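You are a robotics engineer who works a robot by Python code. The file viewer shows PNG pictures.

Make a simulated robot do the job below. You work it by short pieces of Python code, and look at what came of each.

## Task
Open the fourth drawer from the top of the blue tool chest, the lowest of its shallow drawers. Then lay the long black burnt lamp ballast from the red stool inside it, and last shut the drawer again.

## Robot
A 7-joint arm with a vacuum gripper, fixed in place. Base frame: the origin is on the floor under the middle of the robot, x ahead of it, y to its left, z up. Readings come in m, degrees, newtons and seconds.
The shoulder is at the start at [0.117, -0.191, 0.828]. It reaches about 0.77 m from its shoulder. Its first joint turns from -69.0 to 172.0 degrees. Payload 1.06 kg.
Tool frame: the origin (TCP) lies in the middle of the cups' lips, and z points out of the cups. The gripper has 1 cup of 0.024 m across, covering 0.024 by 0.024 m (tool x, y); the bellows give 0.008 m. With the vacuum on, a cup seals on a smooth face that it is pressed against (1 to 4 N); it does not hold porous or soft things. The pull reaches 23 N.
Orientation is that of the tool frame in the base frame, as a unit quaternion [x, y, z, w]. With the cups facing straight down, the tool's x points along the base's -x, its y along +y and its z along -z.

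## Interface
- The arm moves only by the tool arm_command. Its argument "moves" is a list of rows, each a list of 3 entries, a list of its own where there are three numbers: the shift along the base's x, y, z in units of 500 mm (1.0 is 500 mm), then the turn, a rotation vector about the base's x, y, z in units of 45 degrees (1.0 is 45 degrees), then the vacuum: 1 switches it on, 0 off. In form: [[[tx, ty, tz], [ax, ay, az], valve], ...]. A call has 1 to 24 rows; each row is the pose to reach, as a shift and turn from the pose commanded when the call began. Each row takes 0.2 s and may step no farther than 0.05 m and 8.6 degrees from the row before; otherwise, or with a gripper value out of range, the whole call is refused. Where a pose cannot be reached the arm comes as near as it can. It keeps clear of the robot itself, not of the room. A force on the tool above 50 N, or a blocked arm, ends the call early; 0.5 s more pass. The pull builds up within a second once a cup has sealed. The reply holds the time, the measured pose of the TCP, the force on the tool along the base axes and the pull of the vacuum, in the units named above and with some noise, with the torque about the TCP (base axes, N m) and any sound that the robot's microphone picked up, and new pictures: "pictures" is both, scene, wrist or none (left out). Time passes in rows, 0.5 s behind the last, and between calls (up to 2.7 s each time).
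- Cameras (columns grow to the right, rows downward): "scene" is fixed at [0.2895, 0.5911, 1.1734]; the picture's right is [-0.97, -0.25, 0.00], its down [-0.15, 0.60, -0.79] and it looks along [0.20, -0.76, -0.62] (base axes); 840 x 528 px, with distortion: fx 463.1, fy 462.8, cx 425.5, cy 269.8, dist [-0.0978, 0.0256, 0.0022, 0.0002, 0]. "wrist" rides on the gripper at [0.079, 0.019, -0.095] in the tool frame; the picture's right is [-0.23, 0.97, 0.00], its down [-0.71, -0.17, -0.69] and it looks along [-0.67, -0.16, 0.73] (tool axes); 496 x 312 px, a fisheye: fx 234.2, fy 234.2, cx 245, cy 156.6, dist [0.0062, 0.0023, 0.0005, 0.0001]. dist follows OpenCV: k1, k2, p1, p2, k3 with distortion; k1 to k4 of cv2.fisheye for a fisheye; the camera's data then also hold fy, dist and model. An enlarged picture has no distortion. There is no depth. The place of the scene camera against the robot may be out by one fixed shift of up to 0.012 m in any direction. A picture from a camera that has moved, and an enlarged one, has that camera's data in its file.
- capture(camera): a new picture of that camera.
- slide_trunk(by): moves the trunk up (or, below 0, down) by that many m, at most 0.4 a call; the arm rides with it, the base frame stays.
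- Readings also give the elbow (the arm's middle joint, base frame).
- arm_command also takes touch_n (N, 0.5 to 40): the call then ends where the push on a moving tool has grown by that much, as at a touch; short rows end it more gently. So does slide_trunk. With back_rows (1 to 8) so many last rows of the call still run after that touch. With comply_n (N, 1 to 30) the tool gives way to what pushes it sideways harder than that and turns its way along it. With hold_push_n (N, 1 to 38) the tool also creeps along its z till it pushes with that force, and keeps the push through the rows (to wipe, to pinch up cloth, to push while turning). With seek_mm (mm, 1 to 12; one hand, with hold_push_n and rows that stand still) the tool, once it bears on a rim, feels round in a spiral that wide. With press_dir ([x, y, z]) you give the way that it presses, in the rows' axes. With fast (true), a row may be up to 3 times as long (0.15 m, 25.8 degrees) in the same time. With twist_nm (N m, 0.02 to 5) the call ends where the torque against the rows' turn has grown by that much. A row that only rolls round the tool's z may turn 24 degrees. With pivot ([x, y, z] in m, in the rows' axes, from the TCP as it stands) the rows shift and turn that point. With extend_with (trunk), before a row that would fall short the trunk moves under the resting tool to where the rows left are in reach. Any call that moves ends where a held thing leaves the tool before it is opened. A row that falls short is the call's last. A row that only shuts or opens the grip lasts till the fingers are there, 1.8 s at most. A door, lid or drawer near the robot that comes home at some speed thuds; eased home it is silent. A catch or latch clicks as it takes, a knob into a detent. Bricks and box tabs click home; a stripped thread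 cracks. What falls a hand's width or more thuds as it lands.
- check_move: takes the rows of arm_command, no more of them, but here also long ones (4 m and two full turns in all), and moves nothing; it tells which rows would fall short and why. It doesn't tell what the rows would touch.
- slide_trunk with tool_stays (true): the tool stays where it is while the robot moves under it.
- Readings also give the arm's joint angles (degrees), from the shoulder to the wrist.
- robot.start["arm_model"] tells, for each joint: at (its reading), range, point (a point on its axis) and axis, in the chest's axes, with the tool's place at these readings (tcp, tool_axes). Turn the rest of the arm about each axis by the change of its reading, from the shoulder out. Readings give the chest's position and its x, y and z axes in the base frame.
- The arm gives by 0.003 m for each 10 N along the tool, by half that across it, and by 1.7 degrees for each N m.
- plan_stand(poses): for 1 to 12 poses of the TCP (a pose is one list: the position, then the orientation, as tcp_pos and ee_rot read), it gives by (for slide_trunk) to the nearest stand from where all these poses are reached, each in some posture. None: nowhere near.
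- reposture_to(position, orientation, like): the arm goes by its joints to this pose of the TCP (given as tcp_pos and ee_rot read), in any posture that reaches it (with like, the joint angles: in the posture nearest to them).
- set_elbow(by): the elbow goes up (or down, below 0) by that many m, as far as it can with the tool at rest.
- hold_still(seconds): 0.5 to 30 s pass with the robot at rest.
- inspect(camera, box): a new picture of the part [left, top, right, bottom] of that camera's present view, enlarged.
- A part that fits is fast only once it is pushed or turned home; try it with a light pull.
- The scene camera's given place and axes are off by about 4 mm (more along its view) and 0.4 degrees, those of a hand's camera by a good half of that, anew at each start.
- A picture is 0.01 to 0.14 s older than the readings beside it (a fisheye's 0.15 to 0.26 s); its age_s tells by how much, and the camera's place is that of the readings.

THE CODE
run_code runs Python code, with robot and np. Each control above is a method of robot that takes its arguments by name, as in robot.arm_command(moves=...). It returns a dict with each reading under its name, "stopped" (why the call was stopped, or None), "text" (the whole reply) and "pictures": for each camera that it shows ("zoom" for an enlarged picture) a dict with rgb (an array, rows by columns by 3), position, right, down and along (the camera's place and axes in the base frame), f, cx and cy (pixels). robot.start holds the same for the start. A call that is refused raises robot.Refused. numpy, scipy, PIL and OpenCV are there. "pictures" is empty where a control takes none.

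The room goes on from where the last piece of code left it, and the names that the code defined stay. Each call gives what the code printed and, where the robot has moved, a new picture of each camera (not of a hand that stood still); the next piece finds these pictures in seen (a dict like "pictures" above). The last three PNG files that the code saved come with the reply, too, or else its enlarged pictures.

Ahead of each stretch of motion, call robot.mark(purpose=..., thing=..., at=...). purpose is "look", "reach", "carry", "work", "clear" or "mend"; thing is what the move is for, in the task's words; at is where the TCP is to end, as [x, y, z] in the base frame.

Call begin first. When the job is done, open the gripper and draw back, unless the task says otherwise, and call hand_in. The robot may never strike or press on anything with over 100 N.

Request:
begin()

```text
The code runs in /workdir/runs/start0.
t: 0.0
tcp_pos: [0.4116, -0.204, 0.8191]
ee_rot: [-0.001, 1.0, 0.0, 0.0]
wrist_force: [-0.6, 0.1, 0.2]
moment: [0.0, -0.01, -0.02]
pull: 0.2
joint angles: [145.1, 56.5, -71.0, 107.6, -73.6, 115.2, -124.1]
elbow: [0.2982, -0.4276, 0.8776]
trunk travel left (down, up): [-0.125, 0.367]
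chest position: [0.1012, -0.0006, 0.8411]
chest axes: [[0.7298, 0.0001, -0.6836], [-0.0002, 1.0, 0.0], [0.6836, 0.0001, 0.7298]]
at 0 s; pictures: scene, wrist
```

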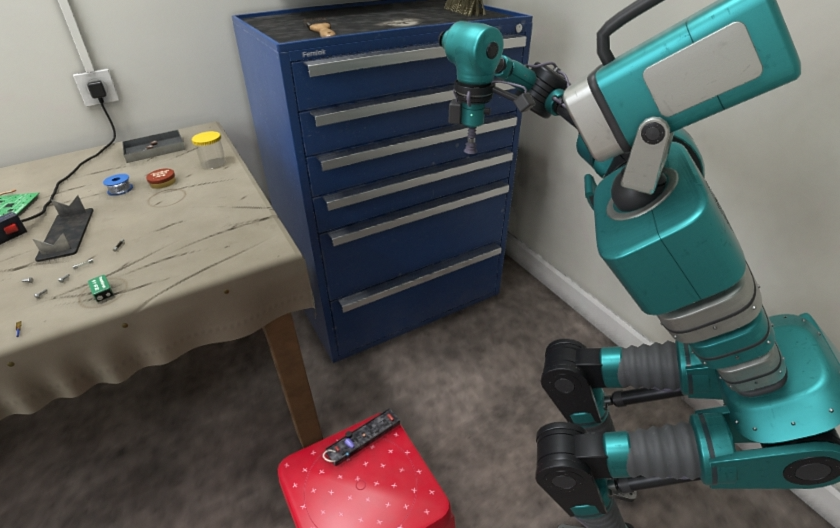

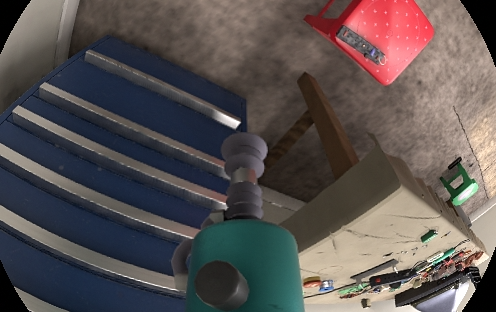

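```python
print(robot.start.keys())
print(robot.start['arm_model'])
for k,p in robot.start['pictures'].items():
    print(k,{a:b for a,b in p.items() if a!='rgb'})
from PIL import Image
z1=robot.inspect(camera='scene',box=[270,20,550,370])
z2=robot.inspect(camera='scene',box=[300,390,430,490])
z3=robot.inspect(camera='wrist',box=[315,5,415,85])
for z in (z1,z2,z3):
    print({a:b for a,b in z['pictures']['zoom'].items() if a!='rgb'}, z['pictures']['zoom']['rgb'].shape)
```

```text
dict_keys(['stopped', 'text', 't', 'tcp_pos', 'ee_rot', 'wrist_force', 'moment', 'pull', 'joint angles', 'elbow', 'trunk travel left (down, up)', 'chest position', 'chest axes', 'pictures', 'arm_model'])
{'at': [145.13, 56.48, -70.98, 107.64, -73.63, 115.16, -124.06], 'range': [[-66.0, 170.0], [-23.0, 147.0], [-147.0, 147.0], [2.0, 144.0], [-164.0, 164.0], [-115.0, 115.0], [-172.0, 172.0]], 'point': [[0.02, -0.1244, 0.0], [0.02, -0.1914, 0.0], [0.0486, -0.2669, 0.041], [0.1205, -0.4279, 0.1606], [0.1378, -0.3793, 0.2387], [0.1168, -0.2041, 0.3294], [0.1544, -0.2041, 0.2892]], 'axis': [[0.0, -1.0, 0.0], [0.8204, 0.0, -0.5718], [0.3157, -0.8337, 0.453], [-0.931, -0.18, 0.3176], [0.079, 0.7501, 0.6566], [-0.6044, 0.5598, -0.5668], [0.684, -0.0003, -0.7295]], 'slides': [False, False, False, False, False, False, False], 'tcp': [0.242, -0.2041, 0.1959], 'tool_axes': [[-0.7295, -0.0002, -0.684], [0.0, 1.0, -0.0004], [0.684, -0.0003, -0.7295]]}
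scene {'position': array([0.2895, 0.5911, 1.1734]), 'right': array([-0.9683, -0.2497,  0.    ]), 'down': array([-0.1541,  0.5976, -0.7868]), 'along': array([ 0.1964, -0.7619, -0.6172]), 'f': 463.1, 'cx': 425.5, 'cy': 269.8, 'fy': 462.8, 'dist': array([-0.0978,  0.0256,  0.0022,  0.0002,  0.    ]), 'model': 'radial', 'age_s': 0.073}
wrist {'position': array([ 0.3326, -0.1849,  0.9139]), 'right': array([2.35e-01, 9.72e-01, 2.00e-04]), 'down': array([ 0.7071, -0.1711,  0.6861]), 'along': array([ 0.6669, -0.161 , -0.7276]), 'f': 234.2, 'cx': 245.0, 'cy': 156.6, 'fy': 234.2, 'dist': array([0.0062, 0.0023, 0.0005, 0.0001]), 'model': 'fisheye', 'age_s': 0.217}
{'position': array([0.2895, 0.5911, 1.1734]), 'right': array([-0.9683, -0.2497,  0.    ]), 'down': array([-0.1541,  0.5976, -0.7868]), 'along': array([ 0.1964, -0.7619, -0.6172]), 'f': 671.6, 'cx': 443.8, 'cy': 378.4, 'age_s': 0.073} (526, 840, 3)
{'position': array([0.2895, 0.5911, 1.1734]), 'right': array([-0.9683, -0.2497,  0.    ]), 'down': array([-0.1541,  0.5976, -0.7868]), 'along': array([ 0.1964, -0.7619, -0.6172]), 'f': 2317.9, 'cx': 731.1, 'cy': -605.0, 'age_s': 0.073} (526, 840, 3)
{'position': array([ 0.3326, -0.1849,  0.9139]), 'right': array([2.35e-01, 9.72e-01, 2.00e-04]), 'down': array([ 0.7071, -0.1711,  0.6861]), 'along': array([ 0.6669, -0.161 , -0.7276]), 'f': 653.7, 'cx': -207.9, 'cy': 668.0, 'age_s': 0.217} (496, 496, 3)
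at 0 s; pictures: 002_zoom.png, 003_zoom.png, 004_zoom.png
```

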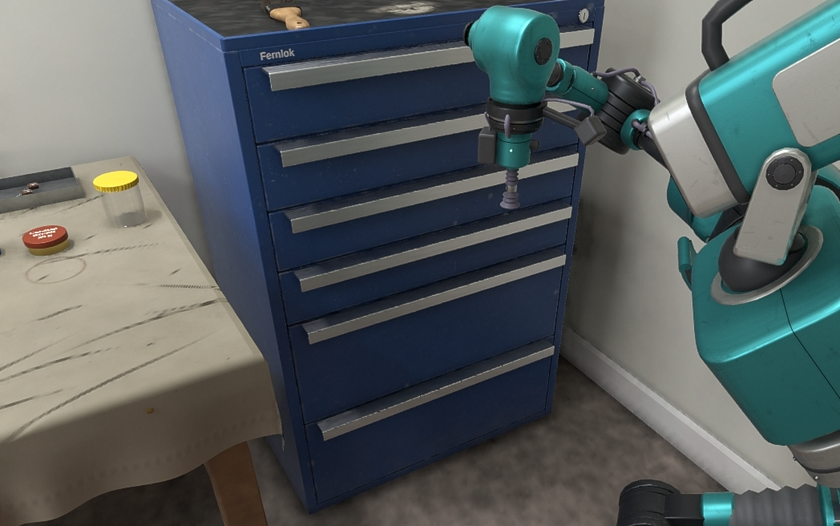

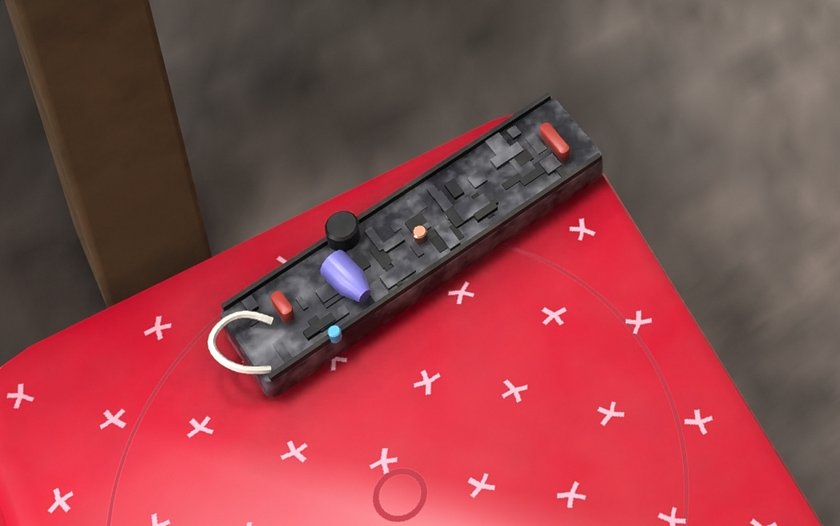

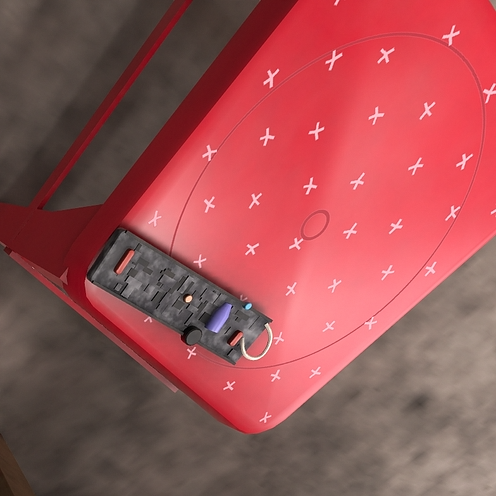

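```python
import cv2
from scipy.spatial.transform import Rotation as Rot
def ray(p,u,v):
    fx=p['f']; fy=p.get('fy',fx)
    K=np.array([[fx,0,p['cx']],[0,fy,p['cy']],[0,0,1.]])
    pt=np.array([[[u,v]]],float)
    m=p.get('model')
    if m=='fisheye': x,y=cv2.fisheye.undistortPoints(pt,K,np.array(p['dist']))[0,0]
    elif m=='radial': x,y=cv2.undistortPoints(pt,K,np.array(p['dist']))[0,0]
    else: x,y=(u-p['cx'])/fx,(v-p['cy'])/fy
    d=x*np.array(p['right'])+y*np.array(p['down'])+np.array(p['along'])
    return np.array(p['position'],float),d/np.linalg.norm(d)
def proj(p,X):
    X=np.atleast_2d(X)-p['position']
    c=np.stack([X@p['right'],X@p['down'],X@p['along']],1)
    fx=p['f']; fy=p.get('fy',fx)
    K=np.array([[fx,0,p['cx']],[0,fy,p['cy']],[0,0,1.]])
    m=p.get('model')
    if m=='fisheye': r=cv2.fisheye.projectPoints(c[None],np.zeros(3),np.zeros(3),K,np.array(p['dist']))[0].reshape(-1,2)
    elif m=='radial': r=cv2.projectPoints(c,np.zeros(3),np.zeros(3),K,np.array(p['dist']))[0].reshape(-1,2)
    else: r=np.stack([c[:,0]/c[:,2]*fx+p['cx'],c[:,1]/c[:,2]*fy+p['cy']],1)
    return r
def tri(*obs):
    A=np.zeros((3,3));b=np.zeros(3);R=[]
    for p,u,v in obs:
        o,d=ray(p,u,v);M=np.eye(3)-np.outer(d,d);A+=M;b+=M@o;R.append((o,M))
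    X=np.linalg.solve(A,b)
    return X.round(4),[round(float(np.linalg.norm(M@(X-o))),4) for o,M in R]
def onplane(p,u,v,p0,n):
    o,d=ray(p,u,v);p0=np.array(p0,float);n=np.array(n,float)
    return o+d*((p0-o)@n)/(d@n)
def zoom(cam,box): return robot.inspect(camera=cam,box=box)['pictures']['zoom']
Z1,Z2,Z3=[z['pictures']['zoom'] for z in (z1,z2,z3)]
S0=robot.start['pictures']['scene'];W0=robot.start['pictures']['wrist']
print('orange',tri((Z2,420,231),(Z3,188,298)))
print('blue',tri((Z2,335,331),(Z3,249,306)))
print('black',tri((Z2,341,225),(Z3,193,337)))
print('red1',tri((Z2,554,138),(Z3,125,261)))
print('red2',tri((Z2,281,303),(Z3,237,339)))
print('ring',tri((Z2,399,495),(Z3,315,225)))
print('cross',tri((Z2,582,230),(Z3,155,218)))
print('cross',tri((Z2,461,293),(Z3,200,261)))
print('cross',tri((Z2,157,328),(Z3,229,386)))
A1=zoom('scene',[290,140,410,270])
A2=zoom('scene',[430,110,550,210])
A3=zoom('wrist',[0,20,260,280])
```

```text
orange (array([0.5515, 0.0989, 0.3097]), [0.0024, 0.0024])
blue (array([0.5692, 0.1491, 0.31  ]), [0.0029, 0.0029])
black (array([0.5831, 0.1064, 0.3133]), [0.0024, 0.0024])
red1 (array([0.5107, 0.0445, 0.3122]), [0.0023, 0.0023])
red2 (array([0.5941, 0.1441, 0.3117]), [0.0027, 0.0027])
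ring (array([0.5256, 0.1968, 0.2919]), [0.0028, 0.0028])
cross (array([0.4908, 0.0719, 0.2928]), [0.0025, 0.0025])
cross (array([0.5306, 0.1118, 0.2928]), [0.0027, 0.0027])
cross (array([0.6453, 0.1566, 0.2918]), [0.0024, 0.0024])
at 0 s; pictures: 005_zoom.png, 006_zoom.png, 007_zoom.png
```

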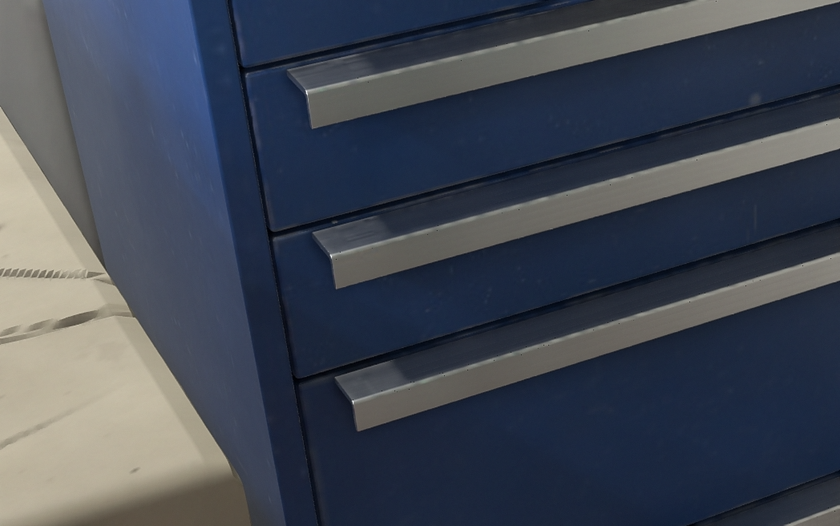

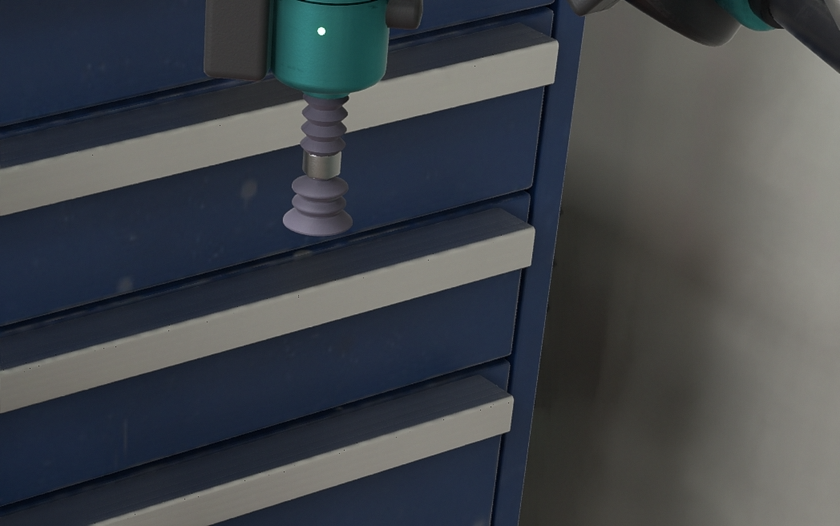

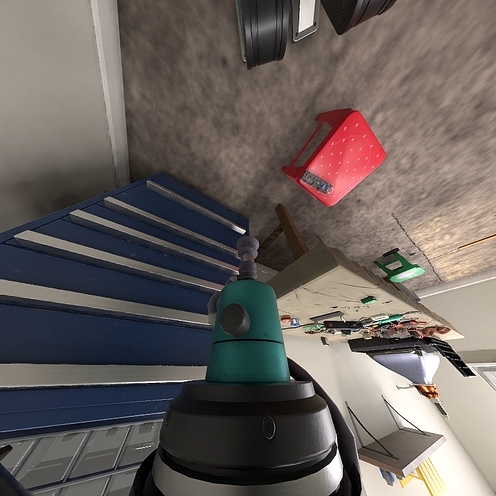

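```python
B1=zoom('wrist',[5,40,125,140])
B2=zoom('wrist',[170,90,270,230])
print(proj(A2,[0.4116,-0.204,0.8191]))
```

```text
[[308.47692791 233.4058814 ]]
at 0 s; pictures: 008_zoom.png, 009_zoom.png
```

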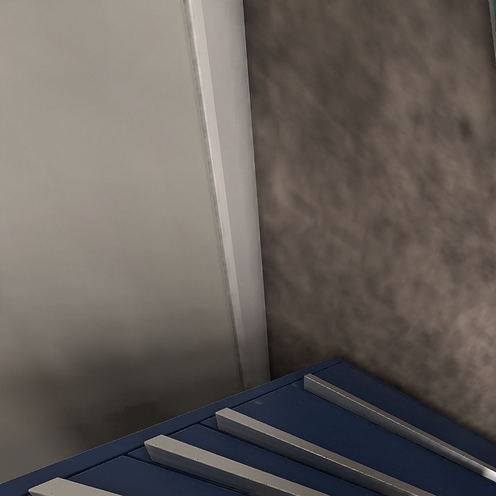

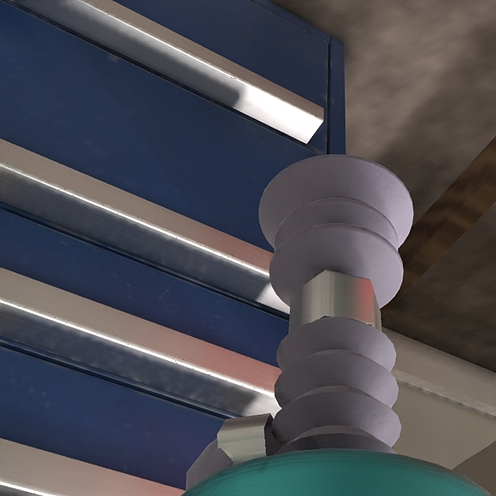

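```python
A4=zoom('scene',[315,270,415,370])
A5=zoom('scene',[450,220,540,305])
B3=zoom('wrist',[5,75,65,135])
for p in (A1,A2,A4,A5,B1,B2,B3): print(p['f'],p['cx'],p['cy'])
```

```text
1837.0 724.1 525.0
2356.8 85.4 831.2
2414.4 738.0 -1.1
2844.8 -9.6 308.6
240.0 514.5 514.5
776.9 338.2 234.8
645.7 1118.3 475.1
at 0 s; pictures: 010_zoom.png, 011_zoom.png, 012_zoom.png
```

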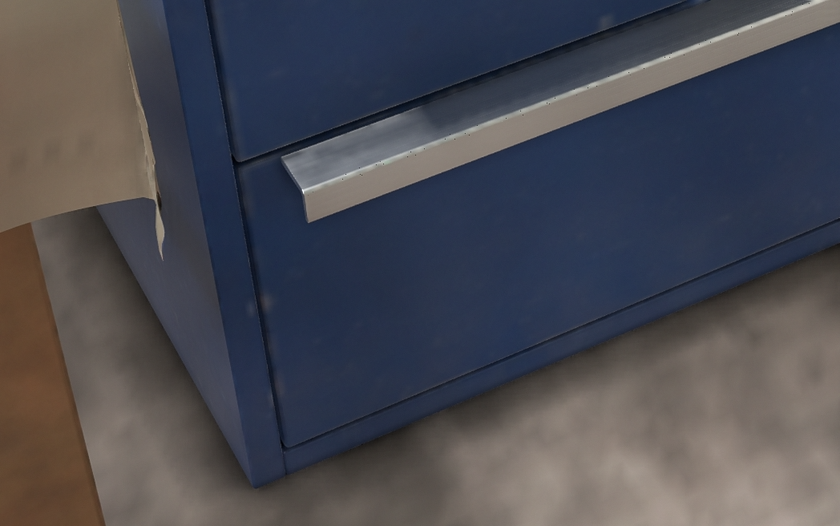

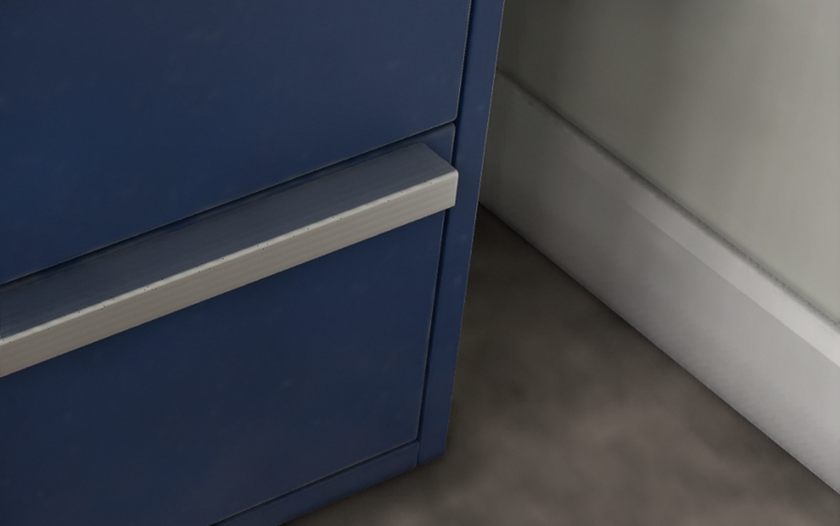

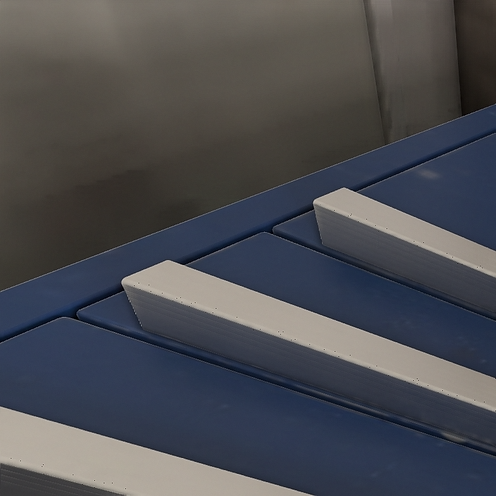

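```python
print('h4 R top front',tri((A2,534,228),(B3,122,281)))
print('h4 R bot front',tri((A2,531,265),(B3,168,261)))
print('h4 R back',tri((A2,499,207),(B3,142,330)))
print('h5 R top front',tri((A2,513,397),(B3,314,201)))
print('h5 R bot front',tri((A2,510,430),(B3,344,188)))
print('h5 R back',tri((A2,480,375),(B3,323,247)))
print('d4 R top',tri((A2,530,191),(B3,76,314)))
print('d4 R bot',tri((A2,511,358),(B3,272,229)))
print('h6 R top',tri((A5,458,172),(B1,304,378)))
print('h6 L top front',tri((A4,304,191),(B2,324,119)))
print('h6 L bot front',tri((A4,308,222),(B2,324,108)))
print('h6 L back',tri((A4,281,157),(B2,307,143)))
print('floor L',tri((A4,256,488),(B2,344,41)), onplane(A4,256,488,[0,0,0],[0,0,1]))
print('floor R',tri((A5,443,456),(B1,338,357)), onplane(A5,443,456,[0,0,0],[0,0,1]))
```

```text
h4 R top front (array([ 0.3601, -0.6957,  0.6174]), [0.0017, 0.0017])
h4 R bot front (array([ 0.3597, -0.7009,  0.5927]), [0.002, 0.002])
h4 R back (array([ 0.3821, -0.7161,  0.6193]), [0.0014, 0.0014])
h5 R top front (array([ 0.3605, -0.7043,  0.5065]), [0.0017, 0.0017])
h5 R bot front (array([ 0.3602, -0.7061,  0.4834]), [0.0019, 0.0019])
h5 R back (array([ 0.3841, -0.732 ,  0.5046]), [0.0023, 0.0023])
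d4 R top (array([ 0.3661, -0.7181,  0.6297]), [0.0016, 0.0016])
d4 R bot (array([ 0.3666, -0.7353,  0.5164]), [0.002, 0.002])
h6 R top (array([ 0.3635, -0.7222,  0.2584]), [0.0035, 0.0035])
h6 L top front (array([ 0.769 , -0.305 ,  0.2636]), [0.0002, 0.0002])
h6 L bot front (array([ 0.7706, -0.3057,  0.2399]), [0.0011, 0.0011])
h6 L back (array([ 0.7937, -0.3295,  0.2627]), [0.0008, 0.0008])
floor L (array([ 0.8286, -0.2969,  0.007 ]), [0.0006, 0.0006]) [ 0.83116794 -0.30187068  0.        ]
floor R (array([ 0.3529, -0.7703,  0.0109]), [0.0027, 0.0027]) [ 0.35077946 -0.78327801  0.        ]
at 0 s; pictures: none, as the robot has not moved
```

```python
from scipy.optimize import least_squares
def corr(p,e):
    q=dict(p);R=Rot.from_rotvec(e[3:6])
    q['position']=np.array(p['position'])+e[:3]
    for k in('right','down','along'): q[k]=R.apply(np.array(p[k],float))
    return q
names=['cx','cy','yaw','W','hw','dw','hd','hh','h3','h4','h5','h6','g3','g4','g5','g6']
x0=[0.59,-0.54,np.radians(45),0.34,0.29,0.315,0.034,0.024,0.74,0.615,0.505,0.26,0.75,0.63,0.515,0.27]
# local: (s along front toward L, n outward, z)
obs=[ (A2,534,228,lambda P:(-P['hw'],P['hd'],P['h4'])),(B3,122,281,lambda P:(-P['hw'],P['hd'],P['h4'])),
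(A2,531,265,lambda P:(-P['hw'],P['hd'],P['h4']-P['hh'])),(B3,168,261,lambda P:(-P['hw'],P['hd'],P['h4']-P['hh'])),
(A2,499,207,lambda P:(-P['hw'],0,P['h4'])),(B3,142,330,lambda P:(-P['hw'],0,P['h4'])),
(A2,513,397,lambda P:(-P['hw'],P['hd'],P['h5'])),(B3,314,201,lambda P:(-P['hw'],P['hd'],P['h5'])),
(A2,510,430,lambda P:(-P['hw'],P['hd'],P['h5']-P['hh'])),(B3,344,188,lambda P:(-P['hw'],P['hd'],P['h5']-P['hh'])),
(A2,480,375,lambda P:(-P['hw'],0,P['h5'])),(B3,323,247,lambda P:(-P['hw'],0,P['h5'])),
(A2,530,191,lambda P:(-P['dw'],0,P['g4'])),(B3,76,314,lambda P:(-P['dw'],0,P['g4'])),
(A2,511,358,lambda P:(-P['dw'],0,P['g5'])),(B3,272,229,lambda P:(-P['dw'],0,P['g5'])),
(A2,558,42,lambda P:(-P['hw'],P['hd'],P['h3'])),(A2,554,82,lambda P:(-P['hw'],P['hd'],P['h3']-P['hh'])),
(A5,458,172,lambda P:(-P['hw'],P['hd'],P['h6'])),(B1,304,378,lambda P:(-P['hw'],P['hd'],P['h6'])),
(A5,455,205,lambda P:(-P['hw'],P['hd'],P['h6']-P['hh'])),(A5,423,143,lambda P:(-P['hw'],0,P['h6'])),(A5,457,120,lambda P:(-P['dw'],0,P['g6'])),
(A4,304,191,lambda P:(P['hw'],P['hd'],P['h6'])),(B2,324,119,lambda P:(P['hw'],P['hd'],P['h6'])),
(A4,308,222,lambda P:(P['hw'],P['hd'],P['h6']-P['hh'])),(B2,324,108,lambda P:(P['hw'],P['hd'],P['h6']-P['hh'])),
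(A4,281,157,lambda P:(P['hw'],0,P['h6'])),(B2,307,143,lambda P:(P['hw'],0,P['h6'])),(A4,234,164,lambda P:(P['dw'],0,P['g6'])),
(A4,256,488,lambda P:(P['W'],0,0)),(B2,344,41,lambda P:(P['W'],0,0)),
(A5,443,456,lambda P:(-P['W'],0,0)),(B1,338,357,lambda P:(-P['W'],0,0)),
(A1,306,92,lambda P:(P['hw'],P['hd'],P['h3'])),(A1,312,128,lambda P:(P['hw'],P['hd'],P['h3']-P['hh'])),(A1,287,70,lambda P:(P['hw'],0,P['h3'])),
(A1,331,255,lambda P:(P['hw'],P['hd'],P['h4'])),(A1,336,289,lambda P:(P['hw'],P['hd'],P['h4']-P['hh'])),(A1,312,233,lambda P:(P['hw'],0,P['h4'])),
(A1,353,401,lambda P:(P['hw'],P['hd'],P['h5'])),(A1,358,431,lambda P:(P['hw'],P['hd'],P['h5']-P['hh'])),(A1,335,377,lambda P:(P['hw'],0,P['h5'])),
(A1,243,70,lambda P:(P['dw'],0,P['g3'])),(A1,270,234,lambda P:(P['dw'],0,P['g4'])),(A1,295,380,lambda P:(P['dw'],0,P['g5'])),
]
pairs=[((420,231),(188,298)),((335,331),(249,306)),((399,495),(315,225)),((582,230),(155,218)),((461,293),(200,261)),((157,328),(229,386)),((638,322),(209,153)),((553,316),(209,204)),((698,421),(271,78)),((112,419),(329,326))]
def L2W(P,l):
    s=np.array([np.cos(P['yaw']),np.sin(P['yaw']),0]);n=np.array([-s[1],s[0],0])
    return np.array([P['cx'],P['cy'],0])+l[0]*s+l[1]*n+np.array([0,0,l[2]])
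def res(x):
    P=dict(zip(names,x));es=x[16:22];ew=x[22:28];r=[]
    for p,u,v,f in obs:
        sc=p['position'][1]>0.5
        r+=list((proj(corr(p,es if sc else ew),L2W(P,f(P)))[0]-[u,v])/(1.5 if sc else 1.2))
    r+=list((proj(corr(A2,es),[0.4116,-0.204,0.8191])[0]-[318,223])/3)
    for a,b in pairs:
        pa,pb=corr(Z2,es),corr(Z3,ew)
        o1,d1=ray(pa,*a);o2,d2=ray(pb,*b);n=np.cross(d1,d2);n/=np.linalg.norm(n)
        r.append((o1-o2)@n/0.0012)
    r+=list(es[:3]/0.007)+list(es[3:]/np.radians(0.3))+list(ew[:3]/0.002)+list(ew[3:]/np.radians(0.2))
    return np.array(r)
sol=least_squares(res,np.r_[x0,np.zeros(12)],x_scale=0.01)
P=dict(zip(names,sol.x));es=sol.x[16:22];ew=sol.x[22:28]
sd=np.sqrt(np.diag(np.linalg.inv(sol.jac.T@sol.jac)))
for i,k in enumerate(names): print(k,round(P[k],4),round(sd[i],4))
print(np.degrees(P['yaw']),es.round(4),ew.round(4),np.sqrt(np.mean(sol.fun**2)))
for a,b in pairs: print(tri((corr(Z2,es),*a),(corr(Z3,ew),*b)))
C1=zoom('scene',[315,400,405,470])
C2=zoom('wrist',[333,22,388,68])
```

```text
cx 0.592 0.0015
cy -0.5377 0.0027
yaw 0.7896 0.0031
W 0.3391 0.0009
hw 0.2922 0.0008
dw 0.3166 0.0009
hd 0.0342 0.0004
hh 0.0228 0.0004
h3 0.71 0.0011
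h4 0.6026 0.0009
h5 0.4936 0.0009
h6 0.2553 0.0009
g3 0.7156 0.0014
g4 0.6061 0.001
g5 0.4976 0.001
g6 0.2616 0.0011
45.24230199336959 [ 0.0029  0.0026 -0.0075 -0.0026  0.0003  0.    ] [ 0.0003 -0.0027  0.0031  0.0063  0.0042  0.    ] 2.5395488061690568
(array([0.5519, 0.1024, 0.3086]), [0.0017, 0.0017])
(array([0.5694, 0.1527, 0.3097]), [0.0023, 0.0023])
(array([0.5254, 0.2006, 0.2926]), [0.002, 0.002])
(array([0.4911, 0.0754, 0.2915]), [0.0013, 0.0013])
(array([0.5308, 0.1154, 0.2921]), [0.0018, 0.0018])
(array([0.6453, 0.1601, 0.2916]), [0.0023, 0.0023])
(array([0.4569, 0.1095, 0.2918]), [0.0016, 0.0016])
(array([0.4911, 0.1155, 0.2917]), [0.0016, 0.0016])
(array([0.4222, 0.1441, 0.2927]), [0.0014, 0.0014])
(array([0.6148, 0.2176, 0.3232]), [0.0146, 0.0146])
at 0 s; pictures: 013_zoom.png, 014_zoom.png
```

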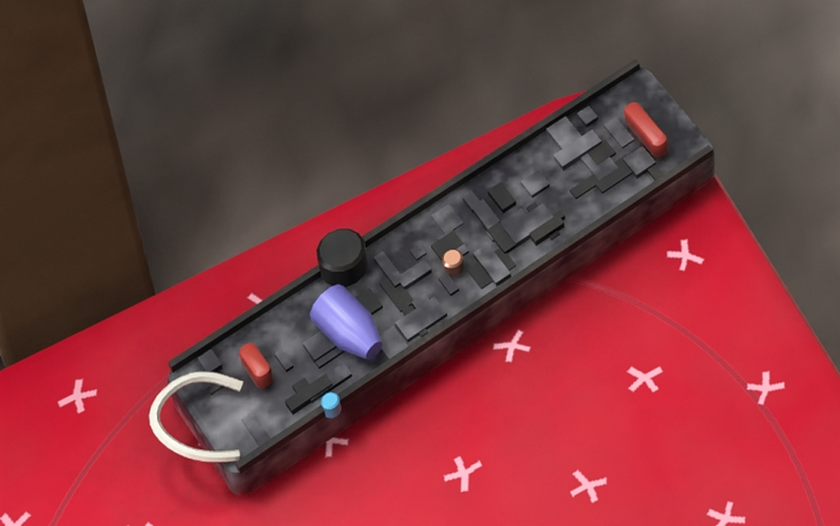

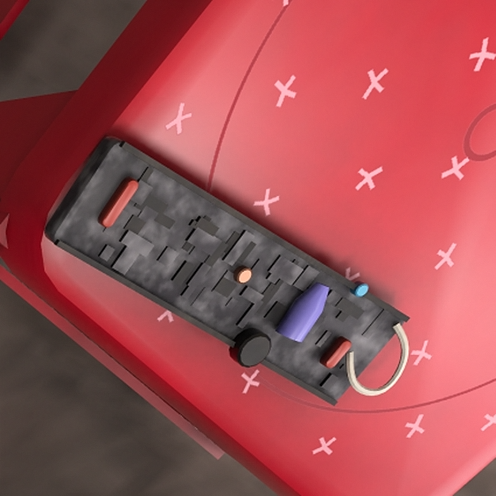

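```python
pairs=pairs[:-1]
sol=least_squares(res,np.r_[x0,np.zeros(12)],x_scale=0.01)
P=dict(zip(names,sol.x));es=sol.x[16:22];ew=sol.x[22:28]
print({k:round(v,4) for k,v in P.items()})
print(np.degrees(P['yaw']),es.round(4),ew.round(4),np.sqrt(np.mean(sol.fun**2)))
print(sol.fun.round(1))
for a,b in pairs: print(tri((corr(Z2,es),*a),(corr(Z3,ew),*b)))
c1,c2=corr(C1,es),corr(C2,ew)
for nm,a,b in [('c1',(638,61),(47,238)),('c2',(714,151),(112,137)),('c3',(241,466),(410,320)),('c4',(169,361),(336,402)),('orange',(452,257),(244,275)),('blk',(341,250),(254,350))]:
    print(nm,tri((c1,*a),(c2,*b)))
# chest top etc
sv=np.array([np.cos(P['yaw']),np.sin(P['yaw']),0]);nv=np.array([-sv[1],sv[0],0]);C0=np.array([P['cx'],P['cy'],0])
def W2L(X): X=np.array(X)-C0; return np.array([X@sv,X@nv,X[2]]).round(4)
z1c=corr(Z1,es)
print('top',W2L(onplane(z1c,222,38,C0,nv)))
print('shoulder',W2L([0.117,-0.191,0.828]),'tcp',W2L([0.4116,-0.204,0.8191]),'elbow',W2L([0.2982,-0.4276,0.8776]))
print('table corner',tri((corr(S0,es),303,260),(corr(W0,ew),378,148)), 'leg',onplane(corr(S0,es),314,447,[0,0,0],[0,0,1]))
```

```text
{'cx': np.float64(0.5922), 'cy': np.float64(-0.5386), 'yaw': np.float64(0.7869), 'W': np.float64(0.339), 'hw': np.float64(0.292), 'dw': np.float64(0.3163), 'hd': np.float64(0.0343), 'hh': np.float64(0.0228), 'h3': np.float64(0.711), 'h4': np.float64(0.6032), 'h5': np.float64(0.4943), 'h6': np.float64(0.2552), 'g3': np.float64(0.7166), 'g4': np.float64(0.6067), 'g5': np.float64(0.4983), 'g6': np.float64(0.2617)}
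45.08400171304211 [ 0.0048  0.001  -0.0038 -0.0002  0.0009 -0.0013] [-0.0018  0.0001 -0.0006 -0.0015  0.0009  0.0015] 0.7337385874686496
[ 0.9 -0.5 -0.6 -0.1 -0.2 -0.7  0.6  0.2 -0.6 -0.4  2.8  0.7  0.7 -0.3
 -0.6  0.2 -0.1  0.1  0.4  0.2 -0.8 -0.6  0.9 -1.1  0.8  0.8 -1.6 -0.7
 -0.2  0.6 -1.5  0.4  0.4  0.1 -0.3  0.5  0.7  0.   0.2 -1.8 -0.1  0.2
 -1.2 -0.9 -0.2 -0.1 -0.6  1.2 -0.4  1.4 -0.3  0.4 -0.1  0.  -1.   0.2
 -0.1  0.6  2.4 -0.3  0.4  0.3  0.   0.7 -0.2 -0.1 -0.2 -0.4  0.2 -0.3
 -0.2 -0.2 -0.9 -0.  -0.2  0.  -0.3 -1.2 -0.8 -1.  -0.2  0.5 -0.7 -0.4
 -1.1 -0.2  0.9 -0.1  1.8  1.5  1.7  1.4  0.3  0.3  0.1 -0.7 -0.2  0.1
 -0.2 -0.2 -0.5 -0.1 -0.3  0.7  0.1 -0.5 -0.   0.2 -0.3 -0.9  0.1 -0.3
 -0.4  0.2  0.4]
(array([0.5524, 0.0999, 0.3058]), [0.0001, 0.0001])
(array([0.57  , 0.1502, 0.3064]), [0.0004, 0.0004])
(array([0.5262, 0.1979, 0.2885]), [0.0001, 0.0001])
(array([0.4915, 0.0727, 0.2887]), [0.0001, 0.0001])
(array([0.5314, 0.1128, 0.289 ]), [0.0001, 0.0001])
(array([0.6462, 0.1578, 0.2883]), [0.0001, 0.0001])
(array([0.4574, 0.1067, 0.2886]), [0.0003, 0.0003])
(array([0.4916, 0.1128, 0.2885]), [0.0001, 0.0001])
(array([0.4227, 0.1412, 0.2889]), [0.0002, 0.0002])
c1 (array([0.5216, 0.0198, 0.3001]), [0.0011, 0.0011])
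c2 (array([0.4904, 0.0433, 0.2988]), [0.0009, 0.0009])
c3 (array([0.5876, 0.1735, 0.305 ]), [0.0008, 0.0008])
c4 (array([0.6184, 0.1499, 0.3049]), [0.0005, 0.0005])
orange (array([0.5527, 0.1   , 0.3061]), [0.0001, 0.0001])
blk (array([0.5837, 0.1077, 0.3094]), [0.0001, 0.0001])
top [ 0.3388 -0.      0.9715]
shoulder [-0.0894  0.582   0.828 ] tcp [0.1094 0.3642 0.8191] elbow [-0.129   0.2866  0.8776]
table corner (array([ 0.6598, -0.0068,  0.6386]), [0.0306, 0.0306]) leg [ 0.76584037 -0.00129945  0.        ]
at 0 s; pictures: none, as the robot has not moved
```

```python
T1=zoom('scene',[60,220,340,400])
T2=zoom('wrist',[330,120,460,260])
s0c=corr(S0,es)
for uv in [(510,255),(600,330)]: print(W2L(onplane(s0c,*uv,[0,0,0],[0,0,1])))
print(W2L(onplane(corr(A5,es),480,205,[0,0,0],[0,0,1])),W2L(onplane(corr(A5,es),838,495,[0,0,0],[0,0,1])))
print('green',tri((s0c,100,287),(corr(W0,ew),429,236)))
```

```text
[-0.5359 -0.1764  0.    ]
[-0.5292  0.3418  0.    ]
[-0.5261 -0.1987  0.    ] [-0.5256  0.1531  0.    ]
green (array([0.9345, 0.1972, 0.7088]), [0.0014, 0.0014])
at 0 s; pictures: 015_zoom.png, 016_zoom.png
```

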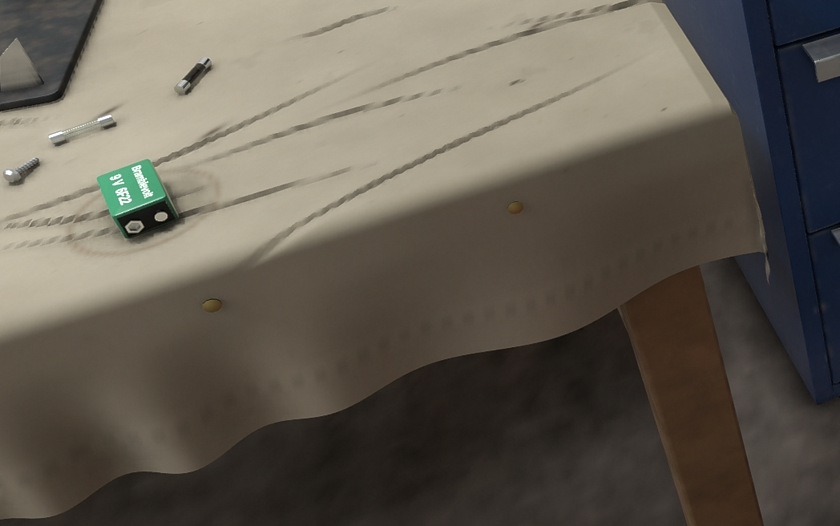

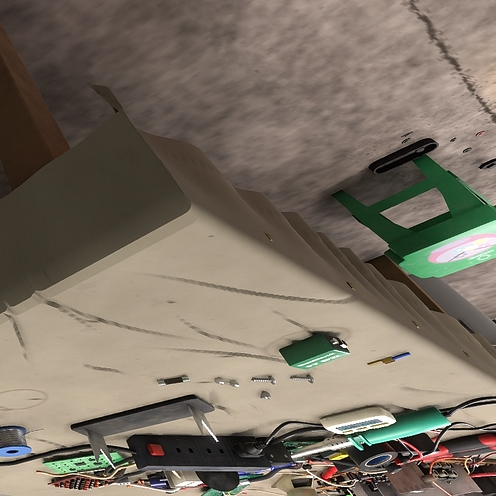

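```python
t1,t2=corr(T1,es),corr(T2,ew)
tc=tri((t1,733,112),(t2,192,205));print('corner',tc,W2L(tc[0]))
print('tack',tri((t1,515,207),(t2,270,238)),tri((t1,211,305),(t2,350,285)))
print('hem',tri((t1,765,250),(t2,120,110)))
print(onplane(s0c,220,125,[0,0,0.7],[0,0,1]),W2L(onplane(s0c,220,125,[0,0,0.7],[0,0,1])))
AM=robot.start['arm_model']
def fk(q,chest):
    cp,ca=chest
    Rm=np.eye(3);t=np.zeros(3);pts=[]
    for i in range(7):
        p=np.array(AM['point'][i]);a=np.array(AM['axis'][i]);a=a/np.linalg.norm(a)
        pts.append(Rm@p+t)
        Ri=Rot.from_rotvec(a*np.radians(q[i]-AM['at'][i])).as_matrix()
        t=t+Rm@(p-Ri@p);Rm=Rm@Ri
    tcp=Rm@np.array(AM['tcp'])+t;Rt=Rm@np.array(AM['tool_axes']).T
    Cm=np.array(ca).T
    return Cm@tcp+cp,Cm@Rt,[Cm@p+cp for p in pts]
chest0=(np.array(robot.start['chest position']),robot.start['chest axes'])
print(fk(robot.start['joint angles'],chest0))
def LW(s,n,z): return L2W(P,(s,n,z))
R0=Rot.from_quat(robot.start['ee_rot'])
def Rh(roll): # horizontal tool; roll 0 = camera down
    z=-nv;x=np.array([0,0,-1.]);y=np.cross(z,x)
    return Rot.from_matrix(np.c_[x,y,z])*Rot.from_euler('z',roll,degrees=True)
def Rd(yaw): return Rot.from_euler('z',yaw,degrees=True)*Rot.from_quat([0,1,0,0])
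for roll in (0,45,90,-45,-90): print(roll,Rh(roll).as_matrix()[:,0].round(2),np.degrees((Rh(roll)*R0.inv()).magnitude()))
def pose(p,R): return list(map(float,p))+list(map(float,R.as_quat()))
for ps in ([pose(LW(0,0,0.54),Rh(45)),pose(LW(0,0.24,0.54),Rh(45))],[pose([0.54,0.08,0.30],Rd(0))],[pose(LW(0,0,0.54),Rh(45)),pose(LW(0,0.24,0.54),Rh(45)),pose([0.54,0.08,0.30],Rd(0)),pose(LW(0,0.12,0.52),Rd(0))]):
    print(robot.plan_stand(poses=ps)['text'])
```

```text
corner (array([0.6627, 0.019 , 0.6916]), [0.0012, 0.0012]) [0.4446 0.3438 0.6916]
tack (array([0.7595, 0.1168, 0.6723]), [0.0003, 0.0003]) (array([0.8737, 0.2298, 0.6704]), [0.0006, 0.0006])
hem (array([0.6623, 0.0188, 0.5768]), [0.005, 0.005])
[ 1.18320521 -0.49599635  0.7       ] [ 0.4474 -0.3884  0.7   ]
(array([ 0.41173524, -0.20488822,  0.8184832 ]), array([[-9.99970855e-01, -4.07101551e-04, -1.22700548e-03],
       [-2.74366808e-04,  9.99999948e-01, -4.10811045e-04],
       [ 1.22708075e-03, -3.97541782e-04, -9.99970833e-01]]), [array([ 0.11582088, -0.124998  ,  0.827428  ]), array([ 0.11583428, -0.191998  ,  0.827428  ]), array([ 0.1647289 , -0.26750849,  0.83776777]), array([ 0.2989619 , -0.42853613,  0.87581035]), array([ 0.36505731, -0.38000115,  0.92092937]), array([ 0.4119404 , -0.20486799,  1.00149814]), array([ 0.41180528, -0.20487404,  0.94645697])])
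0 [ 0.  0. -1.] 98.43199419434399
45 [ 0.5   0.5  -0.71] 120.01766260499723
90 [ 0.71  0.71 -0.  ] 148.6210440020006
-45 [-0.5  -0.5  -0.71] 90.00000408291992
-90 [-0.71 -0.71 -0.  ] 98.41012818785447
by: -0.1
by: -0.1
by: -0.1
at 0 s; pictures: scene, wrist
```

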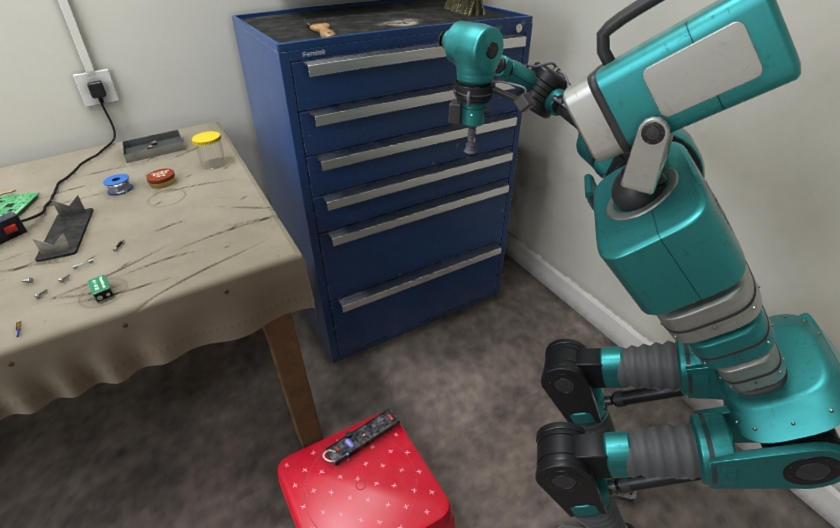

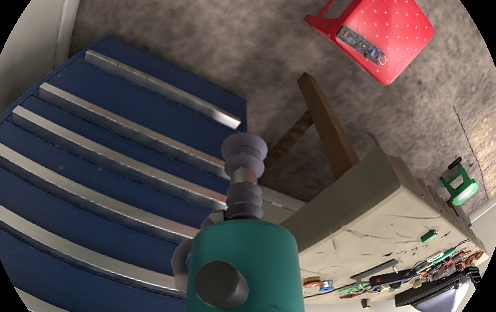

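```python
for roll in (0,-45,-90,-135,180):
  for s in (0,0.08):
    print(roll,s,robot.plan_stand(poses=[pose(LW(s,-0.005,0.54),Rh(roll)),pose(LW(s,0.27,0.54),Rh(roll))])['text'])
for yaw in (-45,0,45,90):
    print(yaw,robot.plan_stand(poses=[pose([0.545,0.085,0.295],Rd(yaw))])['text'],robot.plan_stand(poses=[pose(LW(0.05,0.12,0.52),Rd(yaw-8))])['text'])
def rows_from(p0,R0_,poses,valve):
    return [[list(map(float,(np.array(p)-p0)/0.5)),list(map(float,np.degrees((R*R0_.inv()).as_rotvec())/45)),valve] for p,R in poses]
p0=np.array(robot.start['tcp_pos'])
for roll in (0,-45,-90):
    r=robot.check_move(moves=rows_from(p0,R0,[(LW(0.0,0.1,0.54),Rh(roll)),(LW(0,0,0.54),Rh(roll)),(LW(0,0.25,0.54),Rh(roll))],0))
    print(roll,r['text'],r.keys())
```

```text
0 0 by: -0.1
0 0.08 by: -0.1
-45 0 by: -0.1
-45 0.08 by: -0.1
-90 0 by: -0.1
-90 0.08 by: -0.1
-135 0 by: -0.1
-135 0.08 by: -0.1
180 0 by: -0.1
180 0.08 by: -0.1
-45 by: -0.1 by: -0.1
0 by: -0.1 by: -0.1
45 by: -0.1 by: -0.1
90 by: -0.1 by: -0.1
0 would fall short: row 1, 2, 3 (row 1: joint 5 at its end (1 is at the shoulder); short by 0.121 m and 30.0 degrees; another posture of the arm reaches the last pose; with extend_with the robot looks for a place from which the rows are in reach) dict_keys(['stopped', 'text', 'would fall short', 'pictures'])
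-45 would fall short: row 1, 2, 3 (row 1: joint 3, 5 at its end (1 is at the shoulder); short by 0.094 m and 21.0 degrees; another posture of the arm reaches the last pose; with extend_with the robot looks for a place from which the rows are in reach) dict_keys(['stopped', 'text', 'would fall short', 'pictures'])
-90 would fall short: row 1, 2, 3 (row 1: joint 3, 5 at its end (1 is at the shoulder); short by 0.072 m and 18.0 degrees; another posture of the arm reaches the last pose; with extend_with the robot looks for a place from which the rows are in reach) dict_keys(['stopped', 'text', 'would fall short', 'pictures'])
at 0 s; pictures: scene, wrist
```

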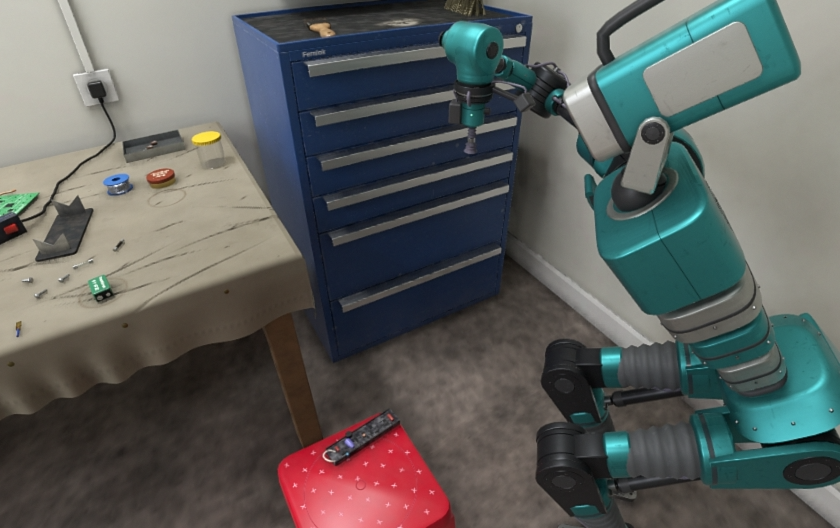

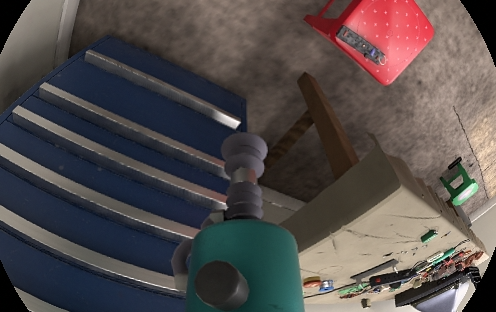

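```python
lo=np.array(AM['range'])[:,0];hi=np.array(AM['range'])[:,1]
_ax=np.array(AM['axis']);_ax/=np.linalg.norm(_ax,axis=1)[:,None];_pt=np.array(AM['point']);_at=np.array(AM['at'])
_K=[np.array([[0,-a[2],a[1]],[a[2],0,-a[0]],[-a[1],a[0],0]]) for a in _ax]
_T=Rot.from_matrix(np.array(AM['tool_axes']).T).as_matrix()
def fkj(q,chest):
    cp,ca=chest;Rm=np.array(ca).T.copy();t=np.array(cp,float);pts=[];axs=[]
    for i in range(7):
        pts.append(Rm@_pt[i]+t);axs.append(Rm@_ax[i]);a=np.radians(q[i]-_at[i])
        Ri=np.eye(3)+np.sin(a)*_K[i]+(1-np.cos(a))*_K[i]@_K[i]
        t=t+Rm@(_pt[i]-Ri@_pt[i]);Rm=Rm@Ri
    tcp=Rm@np.array(AM['tcp'])+t;pts=np.array(pts);axs=np.array(axs)
    J=np.r_[np.cross(axs,tcp-pts).T,axs.T]
    return tcp,Rm@_T,pts,J
def ik(p,R,q0,chest,it=80,m=2):
    q=np.array(q0,float);Rm=R.as_matrix()
    for _ in range(it):
        t,Rt,pts,J=fkj(q,chest)
        e=np.r_[p-t,0.3*Rot.from_matrix(Rm@Rt.T).as_rotvec()];J=J*np.array([1,1,1,.3,.3,.3])[:,None]
        if np.linalg.norm(e)<3e-4: return q,True,pts
        free=np.ones(7,bool)
        for k in range(3):
            Jf=J*free
            dq=np.degrees(Jf.T@np.linalg.solve(Jf@Jf.T+1e-4*np.eye(6),e))
            bad=((q<=lo+m)&(dq<0))|((q>=hi-m)&(dq>0))
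            if not (bad&free).any(): break
            free&=~bad
        dq*=min(1,15/max(1e-9,abs(dq).max()))
        q=np.clip(q+dq,lo+m,hi-m)
    return q,False,pts
rng=np.random.default_rng(0)
def fam(p,R,chest,n=60):
    out=[]
    for _ in range(n):
        q,ok,pts=ik(p,R,rng.uniform(lo,hi),chest)
        if ok and all(abs(q-o[0]).max()>20 for o in out): out.append((q,pts))
    out.sort(key=lambda o:(np.sign(o[0][5]),o[0][2]))
    for q,pts in out: print('  ',q.round(0),'elbow',pts[3].round(2))
np.set_printoptions(suppress=True,linewidth=160)
for nm,p,R in [('face',LW(0,0,0.54),Rh(-45)),('open',LW(0,0.22,0.54),Rh(-45)),('place',LW(0,0.12,0.53),Rd(-8)),('pick',np.array([0.48,0.085,0.40]),Rd(0))]:
    print(nm);fam(p,R,chest0)
```

```text
face
   [ 112.   59. -130.   70.  -20.  -71.  109.] elbow [ 0.27 -0.44  0.75]
   [  98.   61. -108.   68.  -28.  -68.  102.] elbow [ 0.25 -0.44  0.72]
   [ 83.  61. -84.  66. -36. -64.  95.] elbow [ 0.23 -0.44  0.7 ]
   [ 69.  56. -58.  65. -46. -58.  88.] elbow [ 0.21 -0.43  0.67]
   [ 57.  46. -29.  63. -60. -48.  79.] elbow [ 0.19 -0.4   0.62]
   [-45. 144.  -7.  77.   9. -75. 139.] elbow [ 0.36 -0.37  0.81]
   [  56.   19.   21.   61. -104.  -20.   73.] elbow [ 0.21 -0.3   0.56]
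   [  59.   11.   37.   65. -133.   -9.   87.] elbow [ 0.22 -0.27  0.55]
   [-64. 122.  43.  70. -18. -72. 111.] elbow [ 0.28 -0.44  0.76]
   [  60.    8.   44.   70. -162.   -2.  111.] elbow [ 0.22 -0.26  0.55]
   [ 78.  -8.  55.  80.  21.  -8. -98.] elbow [ 0.3  -0.18  0.59]
   [  88.  -11.   74.   84.   45.  -22. -136.] elbow [ 0.33 -0.16  0.62]
   [ 107.   -9.  103.   85.   47.  -41. -162.] elbow [ 0.38 -0.17  0.69]
   [127.   8. 137.  82.  34. -63. 170.] elbow [ 0.41 -0.25  0.78]
   [ 114.   60. -111.   79.  162.   72.  -94.] elbow [ 0.28 -0.44  0.76]
   [  54.   46.  -11.   84.  136.   48. -134.] elbow [ 0.18 -0.4   0.62]
   [  54.   19.   26.   84.  136.   22. -170.] elbow [ 0.19 -0.3   0.56]
   [ 58.  11.  38.  81. 151.  11. 163.] elbow [ 0.21 -0.27  0.55]
   [ 77.  -6.  53.  69. -23.   3. -51.] elbow [ 0.3  -0.18  0.58]
   [ 86.  -9.  74.  62. -72.  18. -19.] elbow [ 0.33 -0.17  0.61]
   [ 98.  -9.  99.  61. -97.  32. -16.] elbow [ 0.36 -0.17  0.65]
   [ 117.   -1.  134.   63. -123.   51.  -26.] elbow [ 0.4  -0.2   0.72]
open
   [  97.   64. -125.  112.  -30. -113.   98.] elbow [ 0.23 -0.45  0.73]
   [  81.   66. -104.  111.  -37. -109.   91.] elbow [ 0.2  -0.46  0.71]
   [ 45.  61. -58. 108. -51. -96.  78.] elbow [ 0.14 -0.44  0.66]
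   [ 29.  49. -34. 107. -61. -84.  69.] elbow [ 0.09 -0.41  0.62]
   [  25.  -11.   24.  106. -106.  -20.   60.] elbow [ 0.05 -0.15  0.54]
   [  94.   66. -100.  125.  149.  113. -107.] elbow [ 0.23 -0.46  0.73]
   [  28.   53.  -22.  128.  128.   87. -132.] elbow [ 0.09 -0.43  0.64]
   [  20.   -3.   21.  129.  126.   30. -169.] elbow [ 0.02 -0.18  0.54]
   [ 25. -15.  32. 126. 141.  16. 170.] elbow [ 0.05 -0.13  0.54]
place
   [ 140.   71. -120.   94.   91.  -66.   30.] elbow [ 0.24 -0.47  0.83]
   [103.  72. -74.  94.  80. -78.  29.] elbow [ 0.22 -0.47  0.78]
   [ 85.  69. -49.  93.  74. -86.  28.] elbow [ 0.22 -0.46  0.74]
   [ 70.  57. -22.  92.  61. -99.  22.] elbow [ 0.22 -0.44  0.68]
   [-15. 144.  -0.  88. 146. -34.   5.] elbow [ 0.34 -0.37  0.93]
   [-16. 123.  21.  93. 108. -48.  27.] elbow [ 0.28 -0.44  0.89]
   [  93.    2.   48.   72.  -36. -108.  -40.] elbow [ 0.36 -0.22  0.65]
   [-34. 110.  52.  94.  93. -63.  30.] elbow [ 0.24 -0.47  0.84]
   [125.  -4. 101.  67. -87. -76. -56.] elbow [ 0.42 -0.2   0.78]
   [ 145.    5.  136.   69. -124.  -53.  -50.] elbow [ 0.41 -0.24  0.87]
   [-16. 145. -22.  81.   4.  34. 144.] elbow [ 0.34 -0.37  0.93]
   [-17. 128.   2.  72. -37.  44. 170.] elbow [ 0.29 -0.43  0.9 ]
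   [  70.   45.    7.   72. -143.  108.  169.] elbow [ 0.24 -0.41  0.65]
   [ 89.   3.  60.  89. 139. 112. 118.] elbow [ 0.34 -0.23  0.63]
   [109.  -7.  84.  93. 114.  93. 104.] elbow [ 0.39 -0.19  0.71]
   [128.  -6. 106.  94.  96.  74.  98.] elbow [ 0.42 -0.19  0.79]
   [152.  10. 135.  93.  65.  44. 104.] elbow [ 0.4  -0.26  0.91]
   [159.  20. 144.  90.  44.  35. 116.] elbow [ 0.38 -0.31  0.93]
pick
   [ 133.  -17. -145.   81.  102.  -36.   92.] elbow [ 0.4  -0.09  0.81]
   [ 110.    0. -110.   81.   68.  -68.   89.] elbow [ 0.39 -0.17  0.7 ]
   [ 79.  -5. -68.  75.  31. -93.  66.] elbow [ 0.3  -0.14  0.59]
   [ 65. -21. -40.  67.  -1. -97.  44.] elbow [ 0.24 -0.07  0.58]
   [ 127.  -13. -145.   55.  -58.   44. -122.] elbow [ 0.4  -0.11  0.77]
   [ 109.   -2. -103.   54. -103.   67. -118.] elbow [ 0.39 -0.15  0.7 ]
   [  87.   -2.  -61.   59. -144.   87. -130.] elbow [ 0.34 -0.15  0.62]
at 0 s; pictures: none, as the robot has not moved
```

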